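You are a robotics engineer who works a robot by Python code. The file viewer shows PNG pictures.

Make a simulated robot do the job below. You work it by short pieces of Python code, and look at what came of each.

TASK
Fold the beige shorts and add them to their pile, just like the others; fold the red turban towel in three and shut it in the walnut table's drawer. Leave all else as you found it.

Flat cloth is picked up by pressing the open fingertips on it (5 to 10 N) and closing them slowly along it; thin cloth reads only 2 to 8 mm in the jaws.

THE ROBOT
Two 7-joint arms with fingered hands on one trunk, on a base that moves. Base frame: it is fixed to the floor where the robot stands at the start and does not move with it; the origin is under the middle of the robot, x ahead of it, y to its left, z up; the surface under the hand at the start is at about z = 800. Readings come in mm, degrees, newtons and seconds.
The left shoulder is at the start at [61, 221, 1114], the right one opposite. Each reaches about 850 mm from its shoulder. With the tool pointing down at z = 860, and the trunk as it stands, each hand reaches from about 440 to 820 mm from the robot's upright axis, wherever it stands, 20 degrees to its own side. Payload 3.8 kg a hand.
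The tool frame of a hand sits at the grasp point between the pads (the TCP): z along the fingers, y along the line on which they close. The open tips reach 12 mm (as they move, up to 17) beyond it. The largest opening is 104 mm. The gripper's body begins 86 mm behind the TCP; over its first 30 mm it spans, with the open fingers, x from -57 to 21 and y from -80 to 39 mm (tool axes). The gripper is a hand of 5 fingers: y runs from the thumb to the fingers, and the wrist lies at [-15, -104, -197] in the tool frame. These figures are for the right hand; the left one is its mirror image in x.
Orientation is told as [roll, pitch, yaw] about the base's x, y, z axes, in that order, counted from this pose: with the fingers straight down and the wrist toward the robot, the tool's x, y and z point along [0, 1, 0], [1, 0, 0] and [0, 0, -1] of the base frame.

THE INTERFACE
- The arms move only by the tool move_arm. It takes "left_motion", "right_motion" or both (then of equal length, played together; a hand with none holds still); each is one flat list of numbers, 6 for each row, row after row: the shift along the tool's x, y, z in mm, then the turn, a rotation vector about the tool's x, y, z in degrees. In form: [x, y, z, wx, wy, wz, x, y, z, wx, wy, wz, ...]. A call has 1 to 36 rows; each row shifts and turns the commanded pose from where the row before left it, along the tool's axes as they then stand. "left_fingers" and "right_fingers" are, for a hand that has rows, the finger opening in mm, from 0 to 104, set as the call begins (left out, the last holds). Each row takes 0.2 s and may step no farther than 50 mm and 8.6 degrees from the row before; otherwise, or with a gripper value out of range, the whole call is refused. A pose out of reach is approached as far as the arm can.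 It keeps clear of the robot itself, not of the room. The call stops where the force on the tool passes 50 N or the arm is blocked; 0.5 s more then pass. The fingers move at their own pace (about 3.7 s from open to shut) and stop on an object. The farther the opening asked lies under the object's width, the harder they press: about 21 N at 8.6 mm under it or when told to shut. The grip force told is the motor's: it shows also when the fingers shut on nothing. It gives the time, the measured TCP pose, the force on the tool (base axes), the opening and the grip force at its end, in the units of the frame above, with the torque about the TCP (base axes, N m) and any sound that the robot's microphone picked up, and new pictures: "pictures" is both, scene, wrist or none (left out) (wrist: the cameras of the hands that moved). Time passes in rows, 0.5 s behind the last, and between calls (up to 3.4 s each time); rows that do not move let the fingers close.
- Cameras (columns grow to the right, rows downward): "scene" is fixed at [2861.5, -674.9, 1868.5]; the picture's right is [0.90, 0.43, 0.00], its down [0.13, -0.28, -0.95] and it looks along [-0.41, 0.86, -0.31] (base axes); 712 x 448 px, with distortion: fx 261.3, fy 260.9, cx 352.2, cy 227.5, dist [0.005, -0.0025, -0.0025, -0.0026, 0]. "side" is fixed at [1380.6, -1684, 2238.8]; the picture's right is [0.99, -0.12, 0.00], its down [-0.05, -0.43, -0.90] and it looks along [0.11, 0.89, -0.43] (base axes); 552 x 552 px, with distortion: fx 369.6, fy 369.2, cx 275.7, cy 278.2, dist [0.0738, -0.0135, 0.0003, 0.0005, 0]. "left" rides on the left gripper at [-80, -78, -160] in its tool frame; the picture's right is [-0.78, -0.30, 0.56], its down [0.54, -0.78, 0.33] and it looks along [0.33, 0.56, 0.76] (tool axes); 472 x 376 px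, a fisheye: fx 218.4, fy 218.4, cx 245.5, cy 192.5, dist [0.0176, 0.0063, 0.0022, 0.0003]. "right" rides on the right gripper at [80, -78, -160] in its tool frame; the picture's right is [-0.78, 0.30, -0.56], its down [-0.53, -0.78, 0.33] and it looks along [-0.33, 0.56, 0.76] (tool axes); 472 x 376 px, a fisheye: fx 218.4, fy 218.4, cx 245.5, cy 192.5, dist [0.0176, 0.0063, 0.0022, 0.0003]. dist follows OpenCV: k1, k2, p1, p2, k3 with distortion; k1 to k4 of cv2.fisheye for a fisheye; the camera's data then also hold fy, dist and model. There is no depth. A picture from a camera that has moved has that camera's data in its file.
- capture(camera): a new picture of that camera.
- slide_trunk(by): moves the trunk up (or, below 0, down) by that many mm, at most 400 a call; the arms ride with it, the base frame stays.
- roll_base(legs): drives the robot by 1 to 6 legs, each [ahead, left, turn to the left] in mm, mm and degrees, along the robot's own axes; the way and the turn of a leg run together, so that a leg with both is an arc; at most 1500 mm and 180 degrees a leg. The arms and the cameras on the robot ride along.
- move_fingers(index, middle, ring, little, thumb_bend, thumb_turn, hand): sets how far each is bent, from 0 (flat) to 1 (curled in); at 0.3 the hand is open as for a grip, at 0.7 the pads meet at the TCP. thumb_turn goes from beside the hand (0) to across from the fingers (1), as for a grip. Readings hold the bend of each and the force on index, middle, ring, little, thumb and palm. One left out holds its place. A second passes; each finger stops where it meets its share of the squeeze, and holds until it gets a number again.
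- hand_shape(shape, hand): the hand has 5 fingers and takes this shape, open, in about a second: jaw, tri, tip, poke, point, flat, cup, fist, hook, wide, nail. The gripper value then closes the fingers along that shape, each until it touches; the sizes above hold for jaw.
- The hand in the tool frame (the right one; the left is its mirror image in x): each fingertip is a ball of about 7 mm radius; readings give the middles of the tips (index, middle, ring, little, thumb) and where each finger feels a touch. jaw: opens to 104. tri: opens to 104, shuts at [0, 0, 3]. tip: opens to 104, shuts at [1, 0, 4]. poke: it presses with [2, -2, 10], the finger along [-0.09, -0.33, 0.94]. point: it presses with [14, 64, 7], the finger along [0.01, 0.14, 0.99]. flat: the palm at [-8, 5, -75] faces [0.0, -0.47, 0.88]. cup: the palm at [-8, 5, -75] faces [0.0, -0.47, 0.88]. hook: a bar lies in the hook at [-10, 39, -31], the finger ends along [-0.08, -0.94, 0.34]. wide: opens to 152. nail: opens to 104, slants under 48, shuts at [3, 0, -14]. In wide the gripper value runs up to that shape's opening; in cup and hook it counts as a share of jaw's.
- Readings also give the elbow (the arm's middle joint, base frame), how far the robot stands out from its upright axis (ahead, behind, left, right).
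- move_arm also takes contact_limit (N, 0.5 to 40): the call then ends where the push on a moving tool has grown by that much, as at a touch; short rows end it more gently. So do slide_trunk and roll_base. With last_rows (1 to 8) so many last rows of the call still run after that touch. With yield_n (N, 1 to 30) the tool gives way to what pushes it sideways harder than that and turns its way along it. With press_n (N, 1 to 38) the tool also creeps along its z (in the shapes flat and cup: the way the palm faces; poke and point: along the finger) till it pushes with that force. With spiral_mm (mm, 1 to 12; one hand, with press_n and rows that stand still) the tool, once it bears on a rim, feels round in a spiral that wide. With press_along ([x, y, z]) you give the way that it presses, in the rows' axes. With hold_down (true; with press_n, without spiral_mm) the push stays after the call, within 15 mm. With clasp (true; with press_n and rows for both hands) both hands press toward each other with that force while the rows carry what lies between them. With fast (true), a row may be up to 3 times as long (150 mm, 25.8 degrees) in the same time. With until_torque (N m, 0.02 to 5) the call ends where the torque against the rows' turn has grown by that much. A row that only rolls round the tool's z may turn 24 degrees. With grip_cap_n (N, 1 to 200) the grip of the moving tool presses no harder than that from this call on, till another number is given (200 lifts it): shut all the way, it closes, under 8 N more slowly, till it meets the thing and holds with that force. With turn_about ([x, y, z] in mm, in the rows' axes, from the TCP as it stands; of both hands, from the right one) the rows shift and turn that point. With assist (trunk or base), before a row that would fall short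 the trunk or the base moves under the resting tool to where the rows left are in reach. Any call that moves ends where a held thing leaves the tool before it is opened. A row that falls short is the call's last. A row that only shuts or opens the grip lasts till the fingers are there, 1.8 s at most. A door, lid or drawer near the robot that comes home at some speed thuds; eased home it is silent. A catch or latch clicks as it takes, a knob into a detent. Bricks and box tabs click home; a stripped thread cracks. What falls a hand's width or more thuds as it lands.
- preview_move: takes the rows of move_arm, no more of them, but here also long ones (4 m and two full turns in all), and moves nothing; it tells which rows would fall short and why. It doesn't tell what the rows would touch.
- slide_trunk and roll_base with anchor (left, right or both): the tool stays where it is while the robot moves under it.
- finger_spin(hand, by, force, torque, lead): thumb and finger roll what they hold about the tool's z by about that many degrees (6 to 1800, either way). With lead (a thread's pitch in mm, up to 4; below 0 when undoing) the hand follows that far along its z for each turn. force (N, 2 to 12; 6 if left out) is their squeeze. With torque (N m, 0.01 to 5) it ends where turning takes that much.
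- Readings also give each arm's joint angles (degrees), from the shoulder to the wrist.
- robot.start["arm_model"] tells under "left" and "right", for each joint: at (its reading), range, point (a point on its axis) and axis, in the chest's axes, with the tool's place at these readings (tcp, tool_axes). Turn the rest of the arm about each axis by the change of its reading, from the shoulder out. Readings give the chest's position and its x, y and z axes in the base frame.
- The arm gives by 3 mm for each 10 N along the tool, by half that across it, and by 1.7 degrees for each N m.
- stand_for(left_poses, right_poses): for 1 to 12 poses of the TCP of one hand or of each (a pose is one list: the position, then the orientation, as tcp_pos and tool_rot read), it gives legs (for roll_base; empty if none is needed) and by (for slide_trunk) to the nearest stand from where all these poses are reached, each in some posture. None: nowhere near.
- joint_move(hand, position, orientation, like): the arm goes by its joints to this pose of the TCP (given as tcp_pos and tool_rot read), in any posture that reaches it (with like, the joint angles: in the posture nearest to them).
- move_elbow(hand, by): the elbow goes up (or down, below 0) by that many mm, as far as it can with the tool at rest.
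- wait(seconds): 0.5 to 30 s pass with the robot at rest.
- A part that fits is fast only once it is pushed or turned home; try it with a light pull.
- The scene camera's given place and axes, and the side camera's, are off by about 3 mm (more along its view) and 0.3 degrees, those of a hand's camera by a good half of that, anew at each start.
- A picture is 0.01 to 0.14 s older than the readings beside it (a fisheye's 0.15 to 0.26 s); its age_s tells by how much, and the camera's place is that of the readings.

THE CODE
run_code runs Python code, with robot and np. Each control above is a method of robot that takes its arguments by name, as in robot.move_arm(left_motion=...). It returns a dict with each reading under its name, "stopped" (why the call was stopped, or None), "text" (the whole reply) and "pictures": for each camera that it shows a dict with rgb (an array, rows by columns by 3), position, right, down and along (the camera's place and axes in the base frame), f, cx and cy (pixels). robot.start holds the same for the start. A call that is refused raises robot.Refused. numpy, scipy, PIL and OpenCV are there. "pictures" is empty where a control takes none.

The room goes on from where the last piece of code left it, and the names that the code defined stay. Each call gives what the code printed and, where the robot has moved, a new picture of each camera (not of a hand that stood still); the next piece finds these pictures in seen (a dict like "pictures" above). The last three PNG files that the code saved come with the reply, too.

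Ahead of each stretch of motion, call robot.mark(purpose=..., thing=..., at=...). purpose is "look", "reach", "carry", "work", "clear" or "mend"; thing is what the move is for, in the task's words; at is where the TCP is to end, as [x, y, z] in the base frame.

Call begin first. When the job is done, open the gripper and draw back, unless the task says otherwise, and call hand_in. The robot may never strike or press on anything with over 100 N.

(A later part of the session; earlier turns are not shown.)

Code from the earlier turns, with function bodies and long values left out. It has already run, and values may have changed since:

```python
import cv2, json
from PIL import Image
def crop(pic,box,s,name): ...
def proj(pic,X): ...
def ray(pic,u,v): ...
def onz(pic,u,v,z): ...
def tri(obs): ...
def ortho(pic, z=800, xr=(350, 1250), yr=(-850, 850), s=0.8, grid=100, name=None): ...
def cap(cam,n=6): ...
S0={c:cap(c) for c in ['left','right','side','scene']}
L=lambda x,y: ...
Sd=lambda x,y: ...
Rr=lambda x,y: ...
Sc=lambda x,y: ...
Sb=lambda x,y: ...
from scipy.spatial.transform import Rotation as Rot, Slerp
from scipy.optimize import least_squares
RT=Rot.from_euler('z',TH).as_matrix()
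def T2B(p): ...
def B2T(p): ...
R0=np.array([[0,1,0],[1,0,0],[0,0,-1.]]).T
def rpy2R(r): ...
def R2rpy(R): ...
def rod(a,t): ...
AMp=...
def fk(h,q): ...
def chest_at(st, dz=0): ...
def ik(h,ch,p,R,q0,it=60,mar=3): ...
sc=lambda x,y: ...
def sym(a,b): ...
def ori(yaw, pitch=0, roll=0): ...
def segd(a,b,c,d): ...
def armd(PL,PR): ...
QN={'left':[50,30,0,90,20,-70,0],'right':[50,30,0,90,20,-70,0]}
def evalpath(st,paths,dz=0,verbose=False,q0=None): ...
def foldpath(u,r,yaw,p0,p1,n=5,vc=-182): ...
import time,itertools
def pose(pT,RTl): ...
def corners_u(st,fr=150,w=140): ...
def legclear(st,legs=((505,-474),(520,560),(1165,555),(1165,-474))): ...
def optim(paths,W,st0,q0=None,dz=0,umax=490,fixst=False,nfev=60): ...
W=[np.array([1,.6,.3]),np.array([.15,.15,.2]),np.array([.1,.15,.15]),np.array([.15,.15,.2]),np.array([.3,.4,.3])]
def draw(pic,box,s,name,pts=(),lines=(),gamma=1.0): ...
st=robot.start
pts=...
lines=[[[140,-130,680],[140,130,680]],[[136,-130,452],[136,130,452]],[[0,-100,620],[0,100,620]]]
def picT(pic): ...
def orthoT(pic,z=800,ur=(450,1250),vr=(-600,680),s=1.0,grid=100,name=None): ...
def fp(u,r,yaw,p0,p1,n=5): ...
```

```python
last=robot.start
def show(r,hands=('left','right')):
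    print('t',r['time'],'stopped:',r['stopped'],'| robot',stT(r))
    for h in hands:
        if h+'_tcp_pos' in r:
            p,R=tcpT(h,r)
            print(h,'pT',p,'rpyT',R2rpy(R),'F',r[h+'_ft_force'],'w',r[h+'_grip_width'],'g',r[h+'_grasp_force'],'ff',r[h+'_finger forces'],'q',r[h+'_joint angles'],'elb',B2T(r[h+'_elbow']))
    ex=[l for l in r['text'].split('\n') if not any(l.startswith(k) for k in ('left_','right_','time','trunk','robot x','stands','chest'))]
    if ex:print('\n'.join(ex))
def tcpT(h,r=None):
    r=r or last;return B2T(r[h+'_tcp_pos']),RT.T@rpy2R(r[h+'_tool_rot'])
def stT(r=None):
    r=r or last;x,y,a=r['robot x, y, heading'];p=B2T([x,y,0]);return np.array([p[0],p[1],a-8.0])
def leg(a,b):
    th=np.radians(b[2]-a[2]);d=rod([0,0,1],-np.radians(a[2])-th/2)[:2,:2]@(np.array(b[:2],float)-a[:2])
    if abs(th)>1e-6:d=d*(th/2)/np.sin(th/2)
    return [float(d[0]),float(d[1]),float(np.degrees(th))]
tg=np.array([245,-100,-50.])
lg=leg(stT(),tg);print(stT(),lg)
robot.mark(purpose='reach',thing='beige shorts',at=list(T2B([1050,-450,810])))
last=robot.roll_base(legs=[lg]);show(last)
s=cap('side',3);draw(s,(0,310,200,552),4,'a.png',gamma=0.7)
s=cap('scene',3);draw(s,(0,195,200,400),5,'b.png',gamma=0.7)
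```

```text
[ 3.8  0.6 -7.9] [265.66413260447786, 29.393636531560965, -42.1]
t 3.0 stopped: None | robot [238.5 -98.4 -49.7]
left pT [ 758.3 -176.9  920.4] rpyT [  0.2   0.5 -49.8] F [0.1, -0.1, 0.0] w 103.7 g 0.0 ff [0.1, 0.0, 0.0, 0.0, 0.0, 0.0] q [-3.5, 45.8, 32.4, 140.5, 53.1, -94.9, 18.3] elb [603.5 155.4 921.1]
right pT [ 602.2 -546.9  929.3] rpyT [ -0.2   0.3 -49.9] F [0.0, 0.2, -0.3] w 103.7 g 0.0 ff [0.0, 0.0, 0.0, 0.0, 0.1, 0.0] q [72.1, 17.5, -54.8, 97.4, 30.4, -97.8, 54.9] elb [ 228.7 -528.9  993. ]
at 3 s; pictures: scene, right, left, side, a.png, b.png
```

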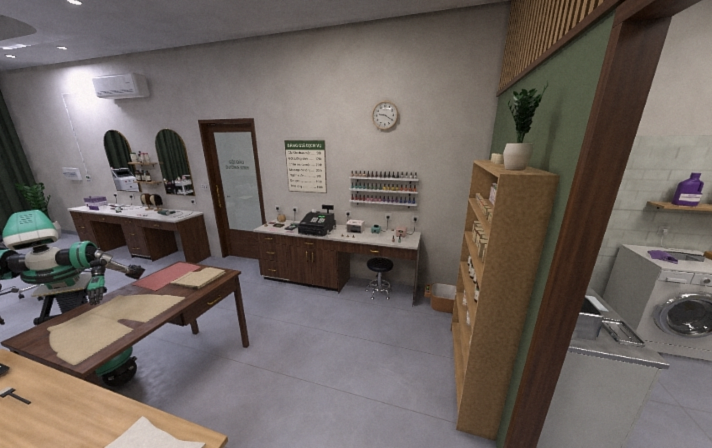

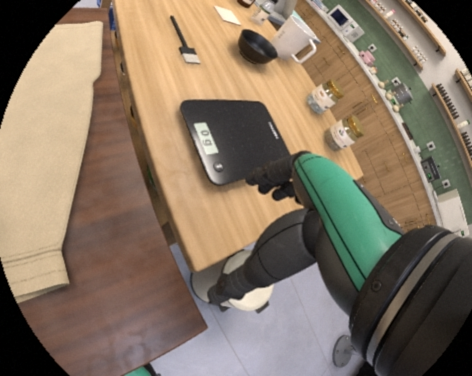

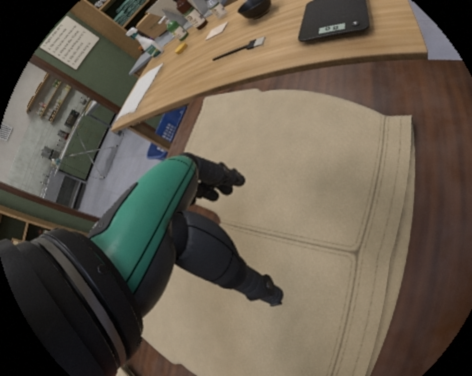

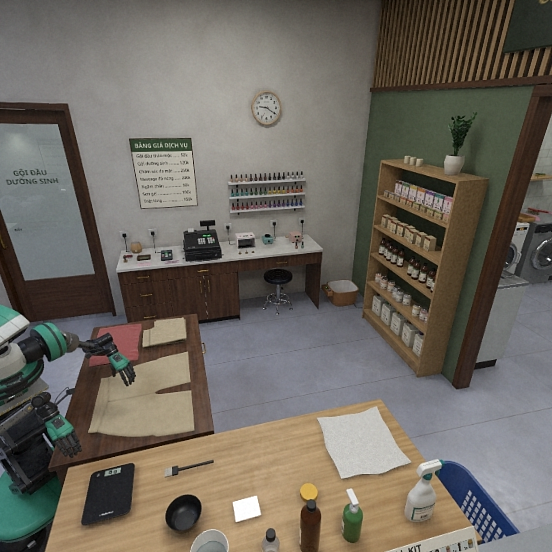

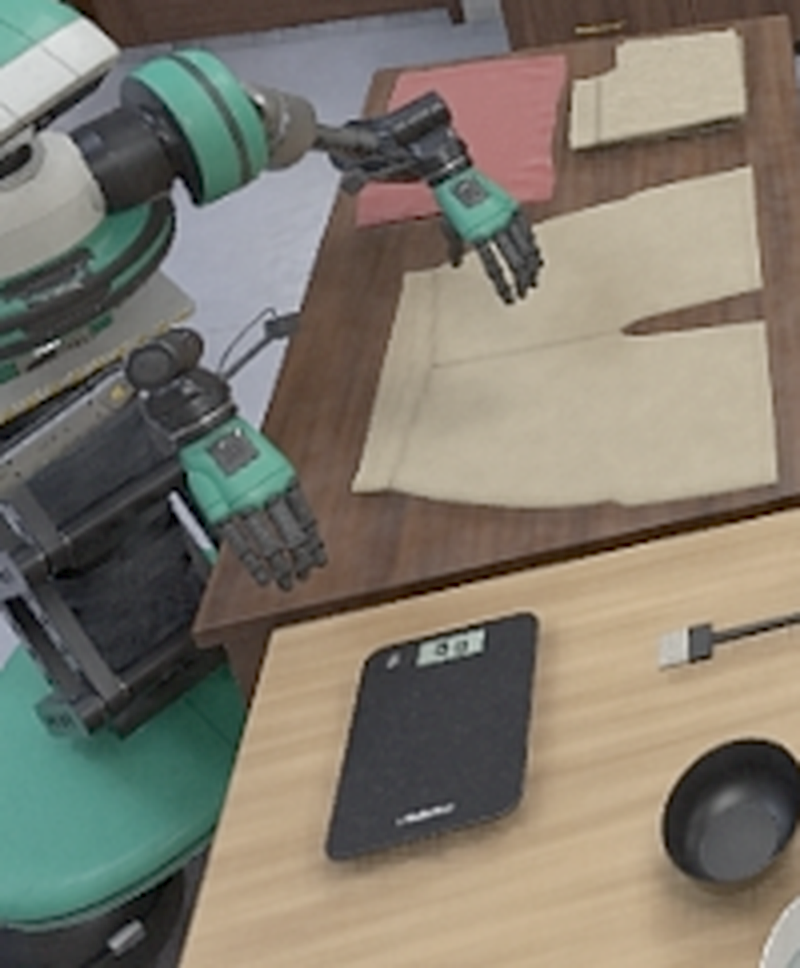

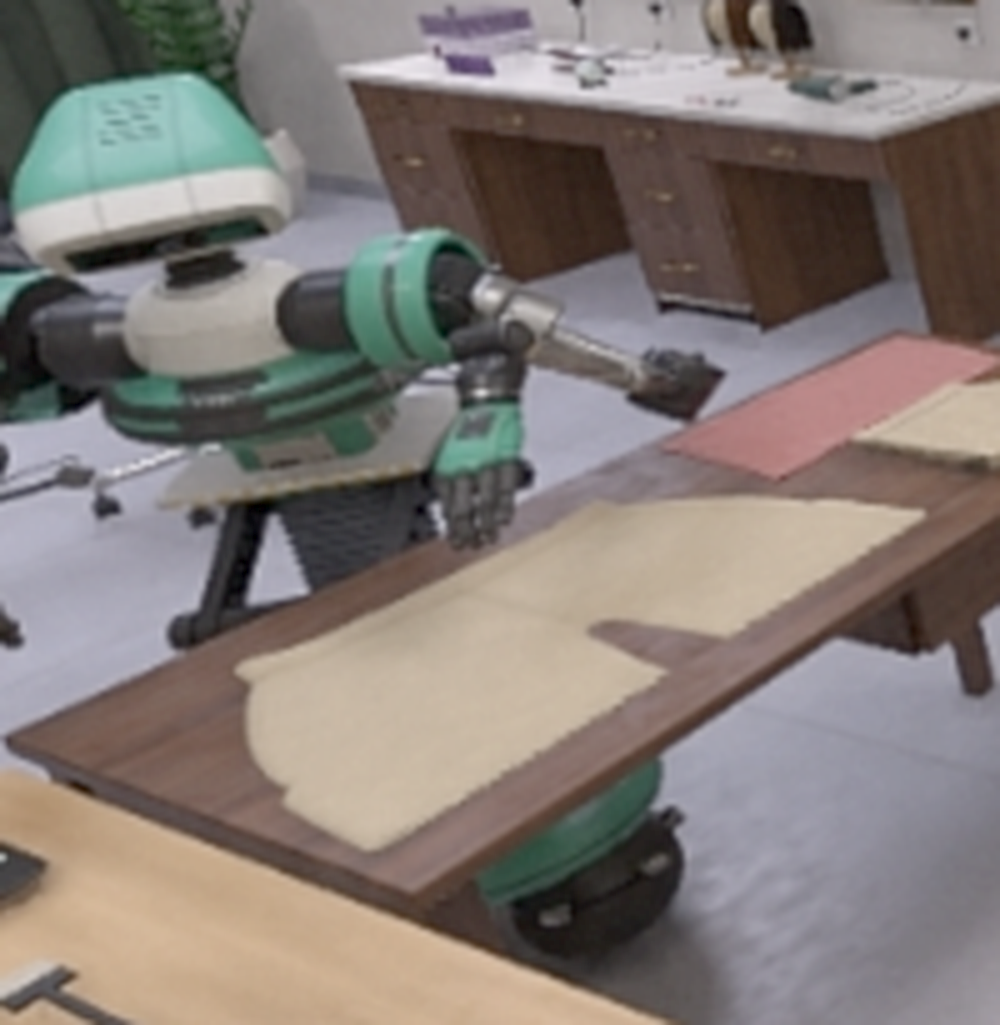

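```python
S1={c:cap(c,4) for c in ['left','right','side','scene']}
def toRob(X,r=None):
    x,y,a=(r or last)['robot x, y, heading'];return rod([0,0,1],-np.radians(a))@(X-[x,y,0])
sd=lambda x,y:(S1['side'],x/4-.5,310+y/4-.5);sc=lambda x,y:(S1['scene'],x/5-.5,195+y/5-.5)
X,e=tri([sd(12,575),sc(185,632)]);print('knee R',toRob(X),e)
def Rob2B(p,r=None):
    x,y,a=(r or last)['robot x, y, heading'];return np.asarray(p,float)@rod([0,0,1],np.radians(a)).T+[x,y,0]
lines=[Rob2B([[140,-130,680],[140,130,680]]),Rob2B([[136,-130,452],[136,130,452]]),Rob2B([[30,-150,860],[30,150,860]]),T2B([[486,-515,795],[486,605,795]])]
draw(S1['side'],(0,350,120,510),6,'a.png',lines=lines,gamma=0.6)
draw(S1['scene'],(0,250,130,350),8,'b.png',lines=lines,gamma=0.6)
a=orthoT(S1['left'],800,(550,1200),(-600,0),1.1,50);b=orthoT(S1['right'],800,(550,1200),(-600,0),1.1,50)
Image.fromarray(np.hstack([a,b])).save('c.png')
```

```text
knee R [ 115.7 -130.1  688.4] [array([0.2, 0.8]), array([ 0.2, -0.6])]
at 3 s; pictures: a.png, b.png, c.png
```

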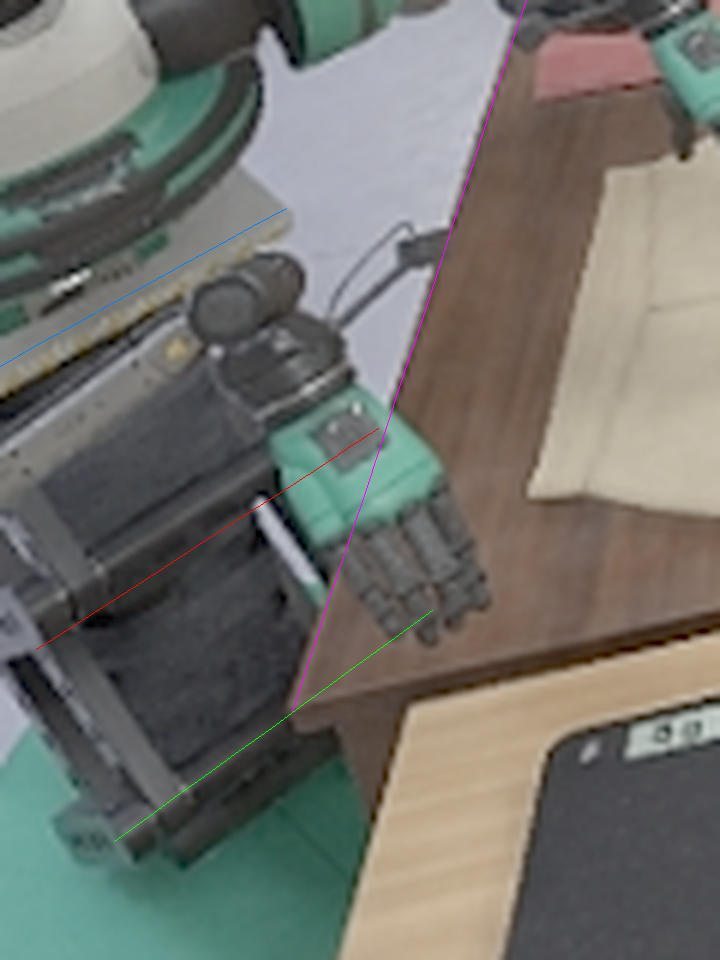

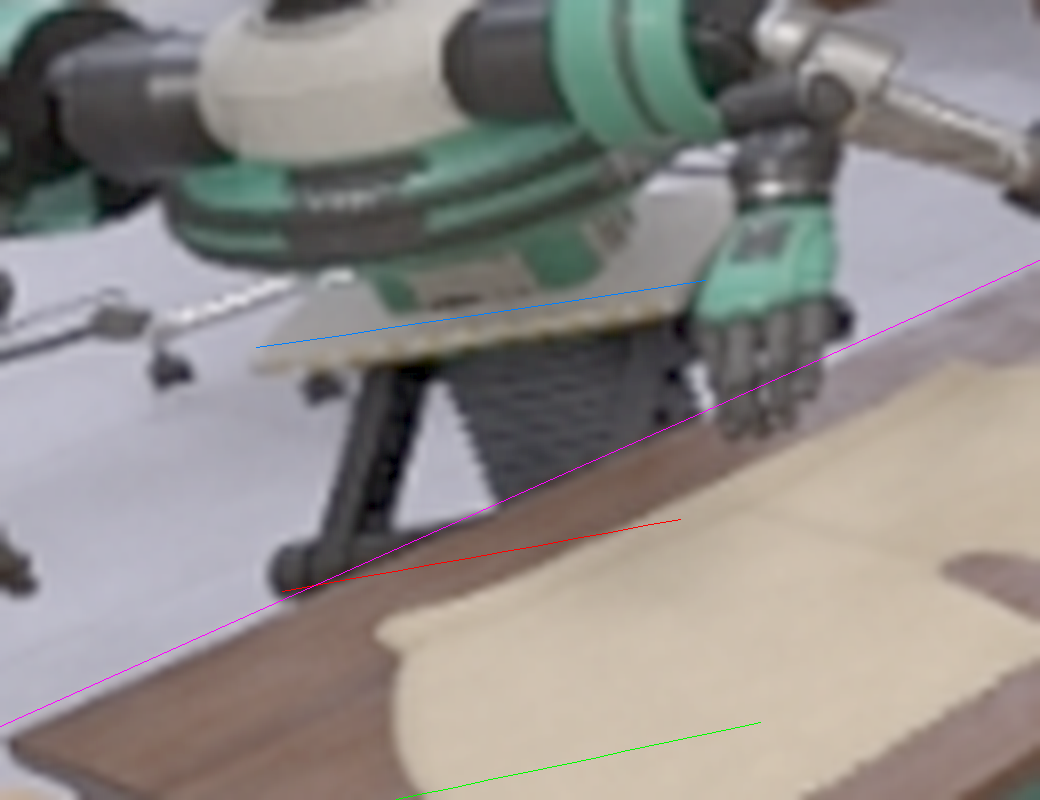

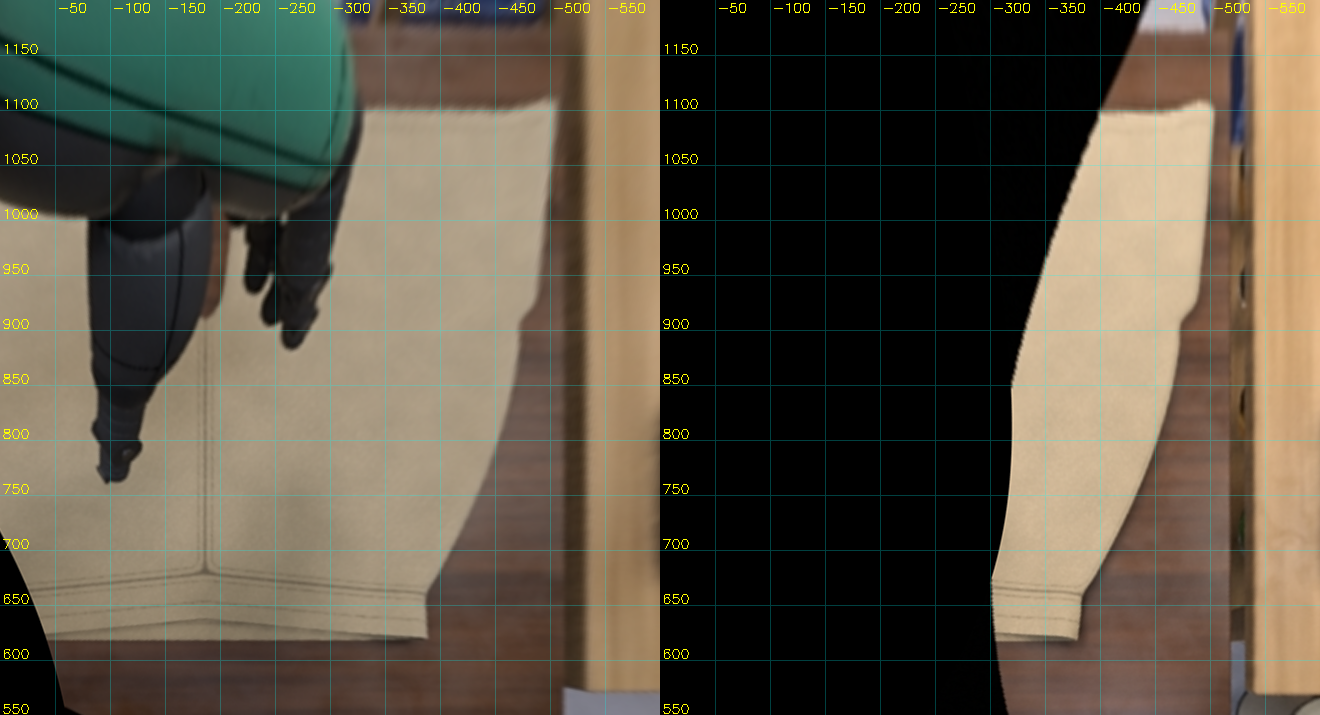

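```python
from scipy.interpolate import PchipInterpolator, CubicSpline
def rows_of(start,poses):
    p,R=start;o=[]
    for q,Q in poses:
        o.append(np.r_[R.T@(np.asarray(q)-p),np.degrees(Rot.from_matrix(R.T@Q).as_rotvec())]);p,R=np.asarray(q,float),Q
    return np.array(o)
def ypr(R):
    y,p,r=Rot.from_matrix(R@R0.T).as_euler('ZYX',degrees=True);return np.array([y,p,r])
def ease(n,k=0.25):
    t=(np.arange(n)+.5)/n;w=np.minimum(1,np.minimum(t,1-t)/k*0.75+0.25);return np.cumsum(w)/w.sum()
def spline(h,keys,n,ts=None,k=0.25,start=None):
    # keys: [u,v,z,yaw,pitch,roll] in table axes
    p,R=start or tcpT(h);K=np.array([np.r_[p,ypr(R)]]+[list(a)+[0]*(6-len(a)) for a in keys],float)
    for i in range(1,len(K)): K[i,3]=K[i-1,3]+((K[i,3]-K[i-1,3]+180)%360-180)
    if ts is None:
        d=np.linalg.norm(np.diff(K*[1,1,1,3,3,3],axis=0),axis=1)+1e-3;ts=np.cumsum(d)/d.sum()
    X=PchipInterpolator(np.r_[0,ts],K)(ease(n,k))
    return [(x[:3],ori(*x[3:])) for x in X]
def mk(paths):
    kw={}
    for h,ps in paths.items():
        rw=rows_of(tcpT(h),ps);kw[h+'_motion']=[round(float(a),3) for a in rw.ravel()]
        mx=np.linalg.norm(rw[:,:3],axis=1).max(),np.linalg.norm(rw[:,3:],axis=1).max()
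        if mx[0]>49.9 or mx[1]>8.59:print('STEP',h,mx)
    return kw
def prev(paths):
    r=robot.preview_move(**mk(paths));print(r['text']);return r
def go(paths,**kw):
    global last
    last=robot.move_arm(**mk(paths),**kw);show(last,tuple(paths));return last
def chestT(r=None):
    r=r or last;return B2T(r['chest position']),RT.T@Rot.from_matrix(np.array(r['chest axes']).T).as_matrix()
def simik(h,ps,q=None,ch=None,every=3):
    q=np.array(last[h+'_joint angles'] if q is None else q,float);ch=ch or chestT();w=0
    for i,(p,R) in enumerate(ps):
        q,e,pts=ik(h,ch,p,R,q,it=30,mar=2);w=max(w,e)
        if every and (i%every==0 or i==len(ps)-1):print(h,i,np.round(p),'q',np.round(q),'e %.1f'%e,'elb',np.round(pts[3]))
    return q,w
robot.mark(purpose='reach',thing='beige shorts',at=list(T2B([1055,-466,835])))
last=robot.roll_base(legs=[leg(stT(),np.array([324,-137,-50.]))]);show(last)
paths={'left':spline('left',[[1055,-466,838,-84,0,0]],20),'right':spline('right',[[652,-352,838,82,0,0]],20)}
prev(paths);simik('left',paths['left']);simik('right',paths['right'])
```

```text
t 6.7 stopped: stopped in leg 1: the robot was blocked (the scanner: something stands in the base's way); the commanded pose is now the measured one | robot [ 287.4 -120.7  -49.8]
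left pT [ 802.8 -197.2  920.7] rpyT [  0.2   0.4 -49.9] F [0.1, 0.1, -0.1] w 103.7 g 0.1 ff [0.0, 0.0, 0.0, 0.0, 0.1, 0.0] q [-3.5, 45.8, 32.4, 140.5, 53.1, -94.9, 18.3] elb [648.2 135.1 921.2]
right pT [ 645.7 -567.   929.8] rpyT [ -0.2   0.3 -50.1] F [-0.1, -0.2, 0.1] w 103.7 g 0.0 ff [0.0, 0.0, 0.0, 0.1, 0.0, 0.1] q [72.1, 17.5, -54.8, 97.4, 30.4, -97.8, 54.8] elb [ 272.3 -549.1  992.9]
stops so far: 1
stopped in leg 1: the robot was blocked (the scanner: something stands in the base's way); the commanded pose is now the measured one
left hand would fall short: row 17, 18, 19, 20 (row 17: the arm is stretched; short by 3.0 mm and 0.0 degrees; the last pose is in reach with the trunk moved by -100.0 mm; with assist the robot looks for a place from which the rows are in reach)
left fingertips at the last pose, as now bent (base frame): [[1117.0, -372.0, 835.0], [1134.0, -369.0, 834.0], [1151.0, -366.0, 838.0], [1165.0, -359.0, 857.0], [1095.0, -257.0, 836.0]]
right fingertips at the last pose, as now bent (base frame): [[688.0, -200.0, 836.0], [705.0, -199.0, 835.0], [722.0, -199.0, 839.0], [737.0, -201.0, 858.0], [694.0, -317.0, 837.0]]
left 0 [ 808. -203.  919.] q [ -3.  47.  31. 139.  54. -93.  18.] e 0.1 elb [654. 136. 927.]
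left 3 [ 837. -234.  910.] q [  3.  55.  22. 130.  56. -86.  17.] e 0.0 elb [684. 129. 951.]
left 6 [ 882. -282.  895.] q [ 20.  60.   2. 114.  60. -77.  10.] e 0.0 elb [722.  98. 976.]
left 9 [ 929. -332.  879.] q [ 40.  54. -14.  96.  61. -75.  -3.] e 0.0 elb [743.  38. 971.]
left 12 [ 975. -381.  864.] q [ 56.  43. -22.  73.  61. -73. -19.] e 0.0 elb [754. -34. 979.]
left 15 [1021. -430.  849.] q [ 75.  30. -27.  37.  61. -69. -42.] e 0.2 elb [ 755. -125. 1026.]
left 18 [1050. -461.  840.] q [ 90.  20. -30.   5.  64. -61. -61.] e 25.0 elb [ 739. -183. 1091.]
left 19 [1055. -466.  838.] q [ 90.  20. -31.   5.  65. -60. -61.] e 31.4 elb [ 738. -185. 1090.]
right 0 [ 646. -563.  928.] q [ 72.  18. -55.  98.  32. -96.  53.] e 0.0 elb [ 269. -551.  994.]
right 3 [ 647. -538.  917.] q [ 71.  22. -57. 102.  39. -89.  43.] e 0.0 elb [ 253. -556.  991.]
right 6 [ 648. -499.  901.] q [ 70.  24. -58. 103.  50. -78.  23.] e 0.0 elb [ 239. -559.  987.]
right 9 [ 649. -459.  884.] q [ 70.  23. -60. 100.  64. -73.  -1.] e 0.0 elb [ 243. -557.  984.]
right 12 [ 650. -420.  867.] q [ 70.  19. -62.  94.  78. -74. -27.] e 0.0 elb [ 265. -547.  983.]
right 15 [ 651. -381.  850.] q [ 72.  11. -65.  84.  88. -80. -50.] e 0.0 elb [ 299. -529.  985.]
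right 18 [ 652. -356.  840.] q [ 74.   6. -68.  77.  93. -85. -64.] e 0.0 elb [ 325. -514.  991.]
right 19 [ 652. -352.  838.] q [ 74.   5. -69.  76.  94. -85. -66.] e 0.0 elb [ 330. -511.  993.]
at 7 s; pictures: scene, right, left, side
```

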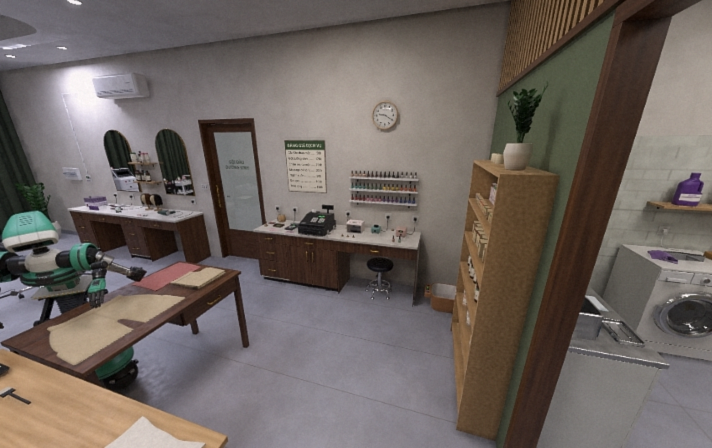

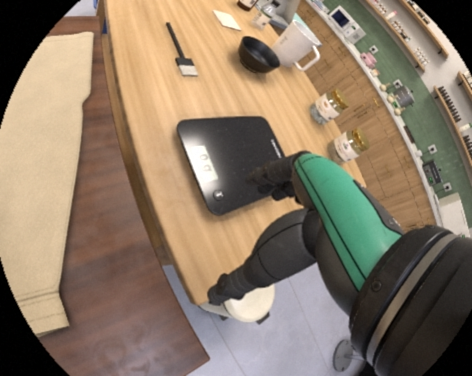

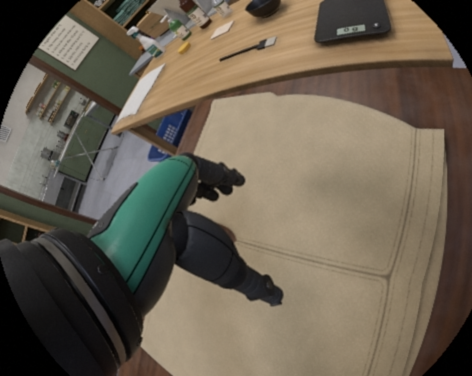

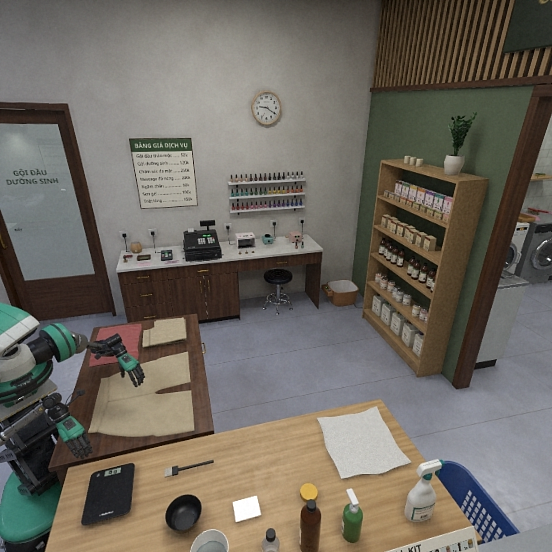

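```python
for key in ([1046,-467,835,-73,0,9],[1044,-467,835,-74,0,11]):
    paths={'left':spline('left',[key],20),'right':spline('right',[[652,-352,835,82,0,0]],20)}
    print(key);prev(paths);q,w=simik('left',paths['left'],every=0);print(q,w)
    print(simik('left',[(np.array(key[:2]+[812.]),ori(*key[3:]))],q,every=0))
```

```text
[1046, -467, 835, -73, 0, 9]
every row is in reach
left fingertips at the last pose, as now bent (base frame): [[1120.0, -372.0, 831.0], [1136.0, -366.0, 833.0], [1151.0, -360.0, 840.0], [1160.0, -352.0, 861.0], [1076.0, -263.0, 833.0]]
right fingertips at the last pose, as now bent (base frame): [[688.0, -200.0, 832.0], [705.0, -199.0, 831.0], [722.0, -199.0, 835.0], [737.0, -201.0, 854.0], [695.0, -317.0, 833.0]]
[ 81.9  21.8 -31.   22.5  51.2 -55.8 -39.8] 0.2919796827567453
(array([ 84.4,  18.6, -30.2,  12.4,  52.5, -51. , -45.4]), np.float64(0.5410838486543481))
[1044, -467, 835, -74, 0, 11]
every row is in reach
left fingertips at the last pose, as now bent (base frame): [[1117.0, -372.0, 831.0], [1133.0, -366.0, 833.0], [1148.0, -360.0, 841.0], [1157.0, -353.0, 862.0], [1075.0, -263.0, 833.0]]
right fingertips at the last pose, as now bent (base frame): [[688.0, -200.0, 832.0], [705.0, -199.0, 831.0], [722.0, -199.0, 835.0], [737.0, -201.0, 854.0], [695.0, -317.0, 833.0]]
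[ 78.7  23.6 -31.7  29.3  50.  -56.5 -37.6] 0.20179462824745878
(array([ 78.7,  22. , -31.4,  24.7,  50.7, -53.2, -40.3]), np.float64(0.20998657807999385))
at 7 s; pictures: scene, side
```

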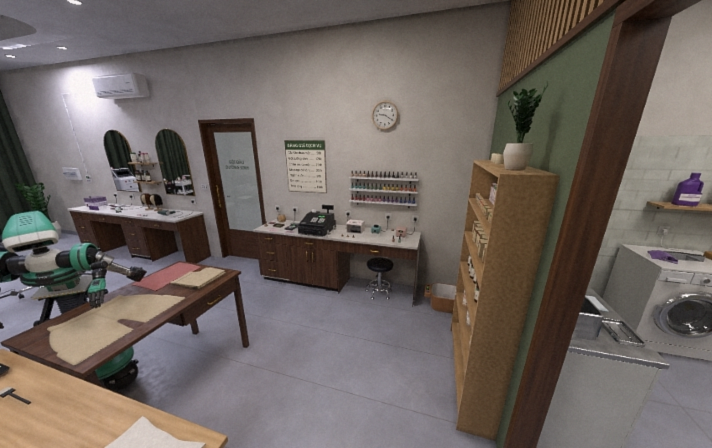

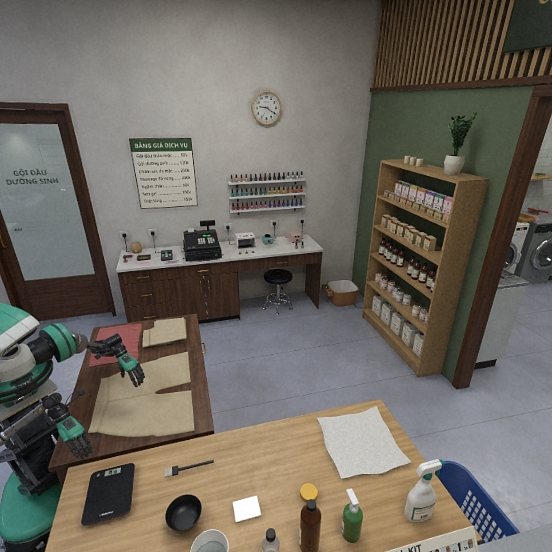

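```python
paths={'left':spline('left',[[1043,-467,836,-73,0,10]],18),'right':spline('right',[[652,-352,836,82,0,0]],18)}
go(paths,left_fingers=58,right_fingers=58)
def tipsT(h,r=None):
    r=r or last;p,R=tcpT(h,r);return p+np.array(r[h+'_fingertips'])@R.T
for h in ('left','right'):print(h,last[h+'_fingertips'],'\n',tipsT(h))
S2={c:cap(c,3) for c in ['left','right']}
def ov(pic,z,ur,vr,s,hands=(),grid=50):
    im=orthoT(pic,z,ur,vr,s,grid)
    for h in hands:
        for t in tipsT(h): cv2.circle(im,(int((vr[1]-t[1])*s),int((ur[1]-t[0])*s)),int(7*s),(255,0,255),1)
    return im
Image.fromarray(np.hstack([ov(S2['left'],802,(920,1170),(-580,-330),2.6,['left']),ov(S2['right'],802,(540,790),(-480,-230),2.6,['right'])])).save('a.png')
```

```text
STEP right (np.float64(15.99792720421135), np.float64(9.006837868498257))
Traceback (most recent call last):
  File "code16", line 3, in <module>
    go(paths,left_fingers=58,right_fingers=58)
    ~~^^^^^^^^^^^^^^^^^^^^^^^^^^^^^^^^^^^^^^^^
  File "code14", line 31, in go
    last=robot.move_arm(**mk(paths),**kw);show(last,tuple(paths));return last
Refused: row 5 steps farther than a row can; nothing moved
at 7 s; pictures: scene, side
```

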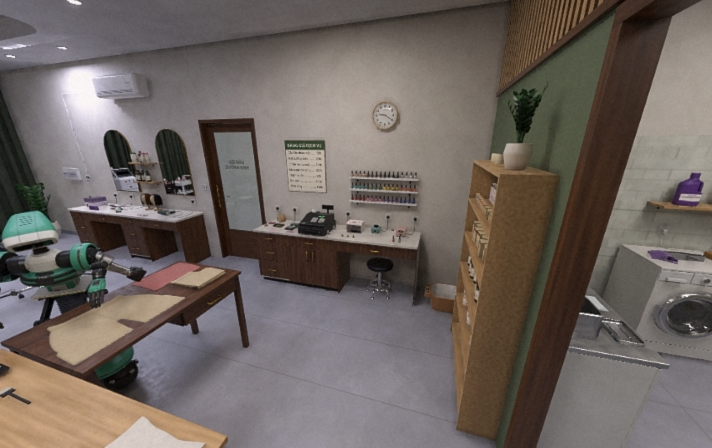

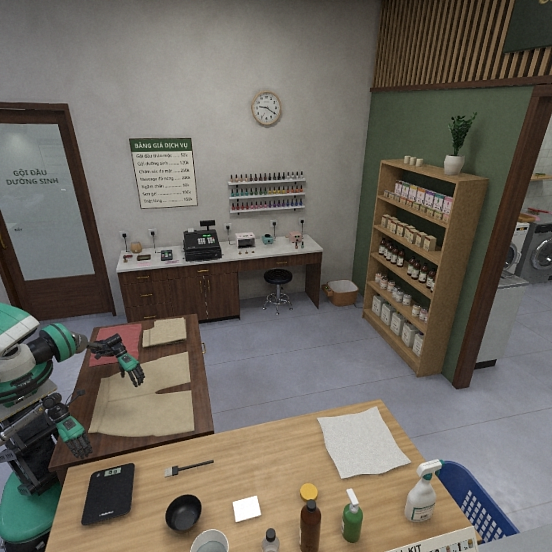

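```python
paths={'left':spline('left',[[1043,-467,836,-73,0,10]],20),'right':spline('right',[[652,-352,836,82,0,0]],20)}
go(paths,left_fingers=58,right_fingers=58)
def tipsT(h,r=None):
    r=r or last;p,R=tcpT(h,r);return p+np.array(r[h+'_fingertips'])@R.T
for h in ('left','right'):print(h,last[h+'_fingertips'],'\n',tipsT(h))
S2={c:cap(c,3) for c in ['left','right']}
def ov(pic,z,ur,vr,s,hands=(),grid=50):
    im=orthoT(pic,z,ur,vr,s,grid)
    for h in hands:
        for t in tipsT(h): cv2.circle(im,(int((vr[1]-t[1])*s),int((ur[1]-t[0])*s)),int(7*s),(255,0,255),1)
    return im
Image.fromarray(np.hstack([ov(S2['left'],802,(920,1170),(-580,-330),2.6,['left']),ov(S2['right'],802,(540,790),(-480,-230),2.6,['right'])])).save('a.png')
```

```text
t 11.2 stopped: None | robot [ 287.4 -120.7  -49.8]
left pT [1042.6 -467.3  835.5] rpyT [ 10.   -0.2 -73. ] F [0.2, -0.2, 0.3] w 57.5 g 0.1 ff [0.0, 0.0, 0.0, 0.1, 0.1, 0.0] q [77.9, 22.5, -26.2, 29.8, 45.4, -57.9, -37.1] elb [ 739.7 -161.6 1033.2]
right pT [ 652.1 -352.3  836.1] rpyT [-0.2  0.  82.1] F [-0.2, -0.1, -0.2] w 57.9 g 0.0 ff [0.1, 0.1, 0.0, 0.0, 0.0, 0.0] q [69.7, 2.9, -63.4, 76.1, 87.9, -89.2, -66.8] elb [ 330.9 -498.9  975.9]
left joints allow a turn about the tool's z of: [0.0, -80.0]
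right joints allow a turn about the tool's z of: [140.0, -70.0]
stops so far: 1
left [[-5.4, 36.0, 4.2], [11.6, 35.9, 4.4], [27.8, 36.6, 0.2], [41.8, 35.4, -10.5], [0.9, -37.1, 3.0]] 
 [[1048.8 -503.   830.6]
 [1064.8 -498.   833.3]
 [1079.5 -494.2  840.3]
 [1090.6 -489.5  853.2]
 [1033.1 -431.4  832.6]]
right [[5.7, 36.0, 4.8], [-10.3, 35.8, 4.1], [-27.3, 37.0, 0.6], [-41.9, 34.8, -9.7], [0.5, -37.0, 3.3]] 
 [[ 651.4 -315.8  831.3]
 [ 667.3 -318.2  832. ]
 [ 684.2 -319.4  835.6]
 [ 698.4 -323.6  845.9]
 [ 646.5 -388.9  832.8]]
at 11 s; pictures: scene, right, left, side, a.png
```

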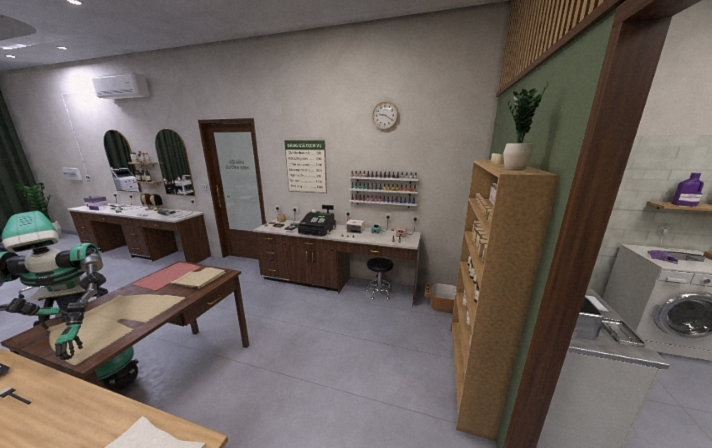

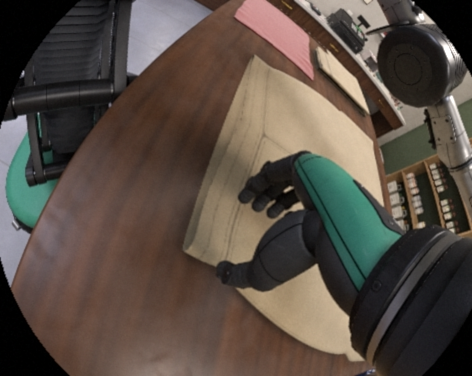

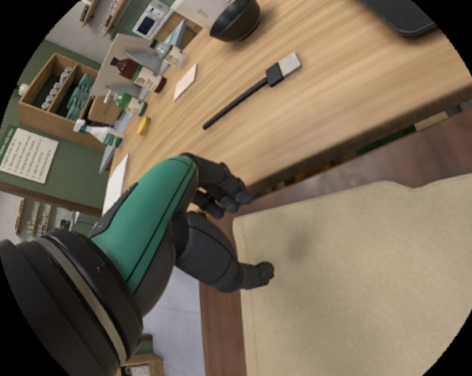

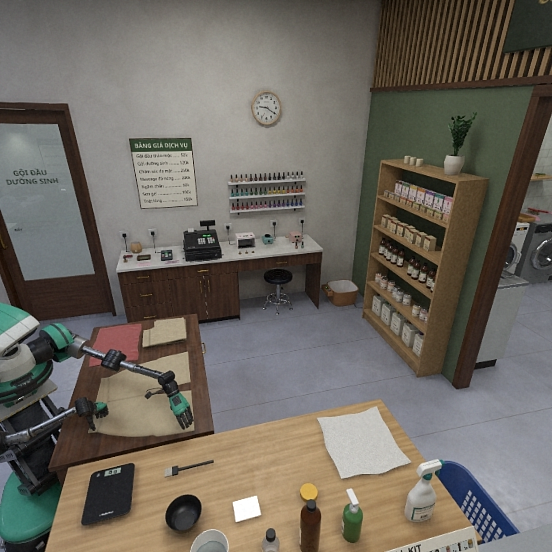

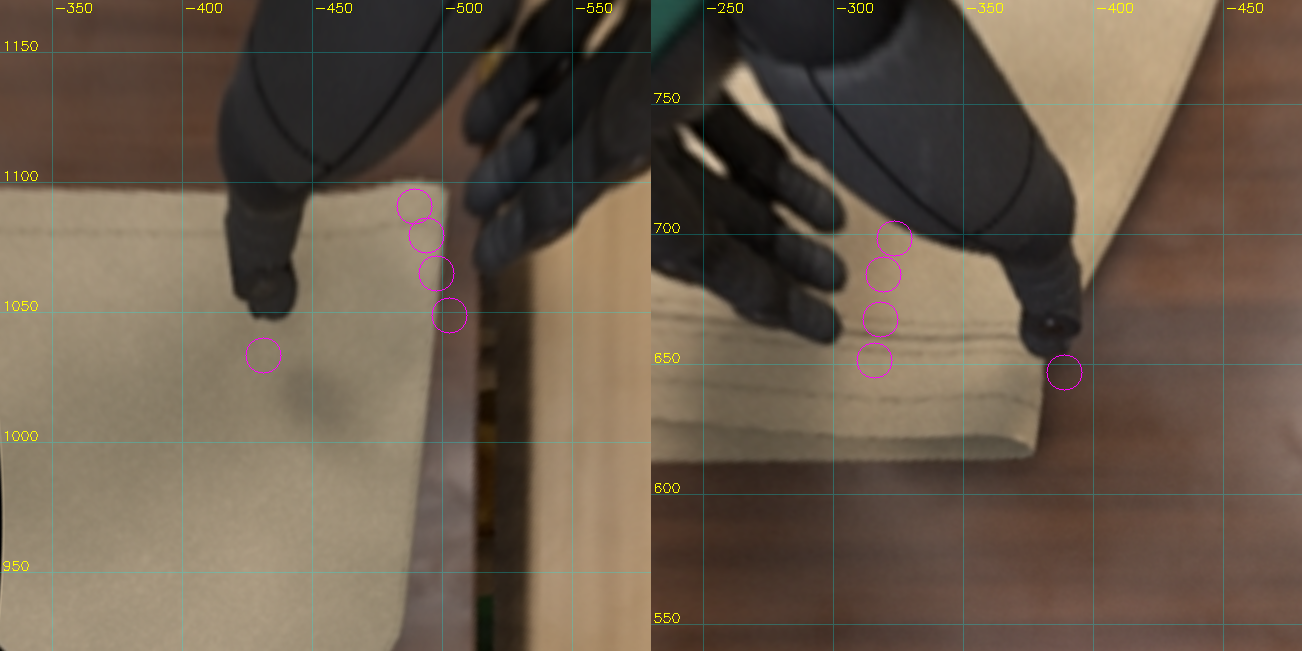

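```python
def lin(h,d,n,m=0):
    p,R=tcpT(h);o=[(p+np.array(d,float)*s,R) for s in ease(n,0.3)];return o+[o[-1]]*m
robot.mark(purpose='reach',thing='beige shorts',at=list(T2B([1047,-465,810])))
go({'left':lin('left',[0,3,-6],3,7),'right':lin('right',[0,3,-6],3,7)},press_n=7)
for h in ('left','right'):print(h,tipsT(h))
```

```text
t 13.5 stopped: None | robot [ 287.4 -120.7  -49.8]
left pT [1046.6 -463.5  805.8] rpyT [ 10.1  -0.2 -73. ] F [-1.8, -0.3, 5.3] w 57.9 g 0.0 ff [1.8, 0.0, 0.0, 0.0, 0.1, 0.0] q [80.5, 19.6, -25.1, 18.0, 46.8, -51.7, -43.8] elb [ 734.5 -177.1 1045. ]
right pT [ 652.  -348.4  811.5] rpyT [-0.3 -0.4 82. ] F [0.5, -1.0, 6.4] w 57.6 g 0.1 ff [0.0, 0.0, 0.0, 0.1, 0.1, 0.1] q [67.4, 2.7, -64.5, 74.6, 86.6, -87.2, -69.0] elb [ 327.5 -493.3  965.1]
left joints allow a turn about the tool's z of: [0.0, -70.0]
right joints allow a turn about the tool's z of: [150.0, -70.0]
stops so far: 1
left [[1052.7 -499.2  800.8]
 [1068.7 -494.2  803.6]
 [1083.5 -490.4  810.6]
 [1094.5 -485.8  823.6]
 [1037.1 -427.6  802.9]]
right [[ 651.3 -312.   806.9]
 [ 667.2 -314.4  807.7]
 [ 684.1 -315.6  811.3]
 [ 698.2 -319.9  821.7]
 [ 646.3 -385.   807.9]]
at 14 s; pictures: scene, right, left, side
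```

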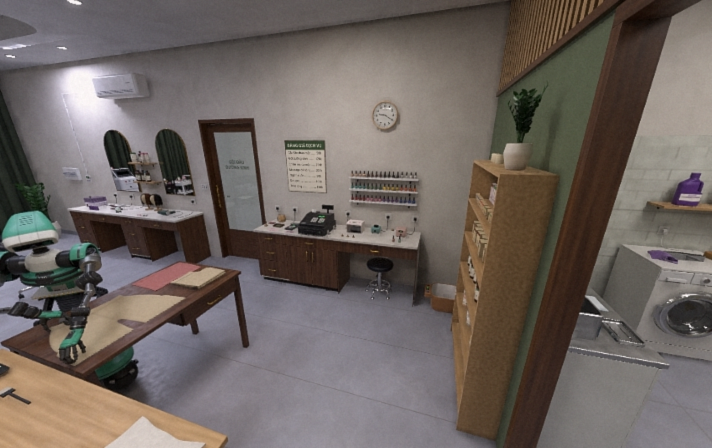

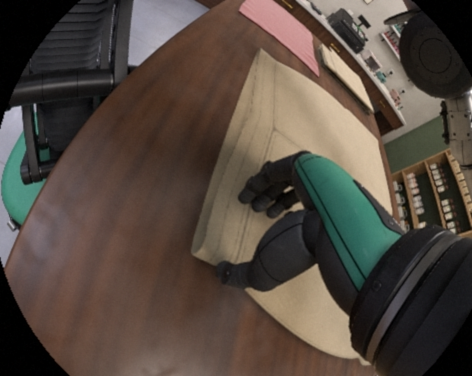

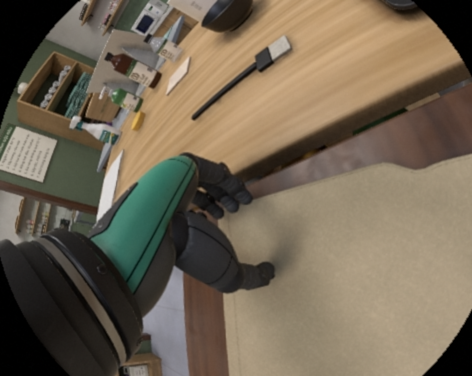

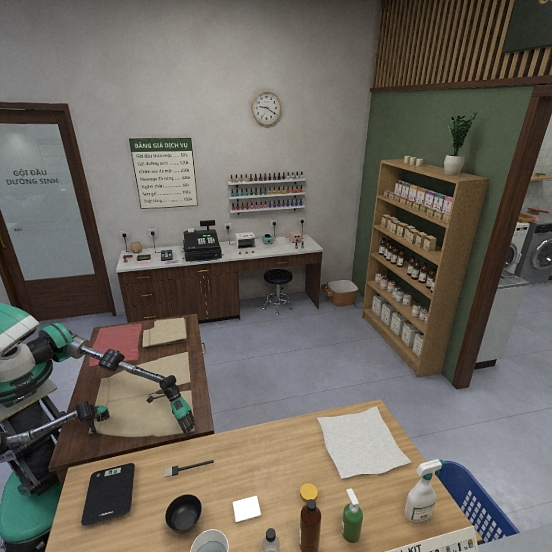

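```python
robot.mark(purpose='reach',thing='beige shorts',at=list(T2B([1039,-438,808])))
last=robot.move_arm(left_motion=[0,-2.6,0,0,0,0]*10+[0]*6*4,right_motion=[0,2.6,0,0,0,0]*10+[0]*6*4,left_fingers=0,right_fingers=0,press_n=7);show(last)
for h in ('left','right'):print(h,tipsT(h))
def two(name='a.png',s=3.4,gamma=0.8,hl=(150,120,350,320),hr=(140,120,340,320)):
    ims=[]
    for c,b in (('left',hl),('right',hr)):
        p=cap(c,3);im=np.array(Image.fromarray(p['rgb']).crop(b).resize((int((b[2]-b[0])*s),int((b[3]-b[1])*s)),Image.LANCZOS));ims.append((255*(im/255.)**gamma).astype(np.uint8))
    Image.fromarray(np.hstack(ims)).save(name)
two()
```

```text
t 16.9 stopped: None | robot [ 287.4 -120.7  -49.8]
left pT [1039.3 -438.9  806.3] rpyT [ 10.1  -0.5 -72.9] F [-1.5, -0.3, 6.3] w 0.0 g 21.3 ff [0.1, 0.0, 0.1, 0.0, 0.1, 0.1] q [68.4, 27.2, -24.1, 41.0, 46.5, -58.2, -35.3] elb [ 741.3 -128.4  996. ]
right pT [ 655.6 -322.   812.5] rpyT [-0.4 -0.2 82. ] F [-0.7, -0.1, 7.3] w 0.0 g 21.6 ff [0.0, 0.0, 0.0, 0.0, 0.0, 0.0] q [66.9, 0.6, -65.6, 75.9, 85.2, -86.0, -65.9] elb [ 334.8 -484.2  963. ]
left joints allow a turn about the tool's z of: [10.0, -90.0]
right joints allow a turn about the tool's z of: [150.0, -60.0]
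stops so far: 1
left [[1035.9 -442.   801.2]
 [1050.4 -437.1  803.4]
 [1064.8 -431.   810.1]
 [1089.4 -465.9  826.5]
 [1037.  -426.5  803.6]]
right [[ 650.8 -316.9  807.4]
 [ 670.6 -319.4  808.1]
 [ 682.5 -325.6  813.3]
 [ 703.8 -288.   825. ]
 [ 655.1 -333.9  808.6]]
at 17 s; pictures: scene, right, left, side, a.png
```

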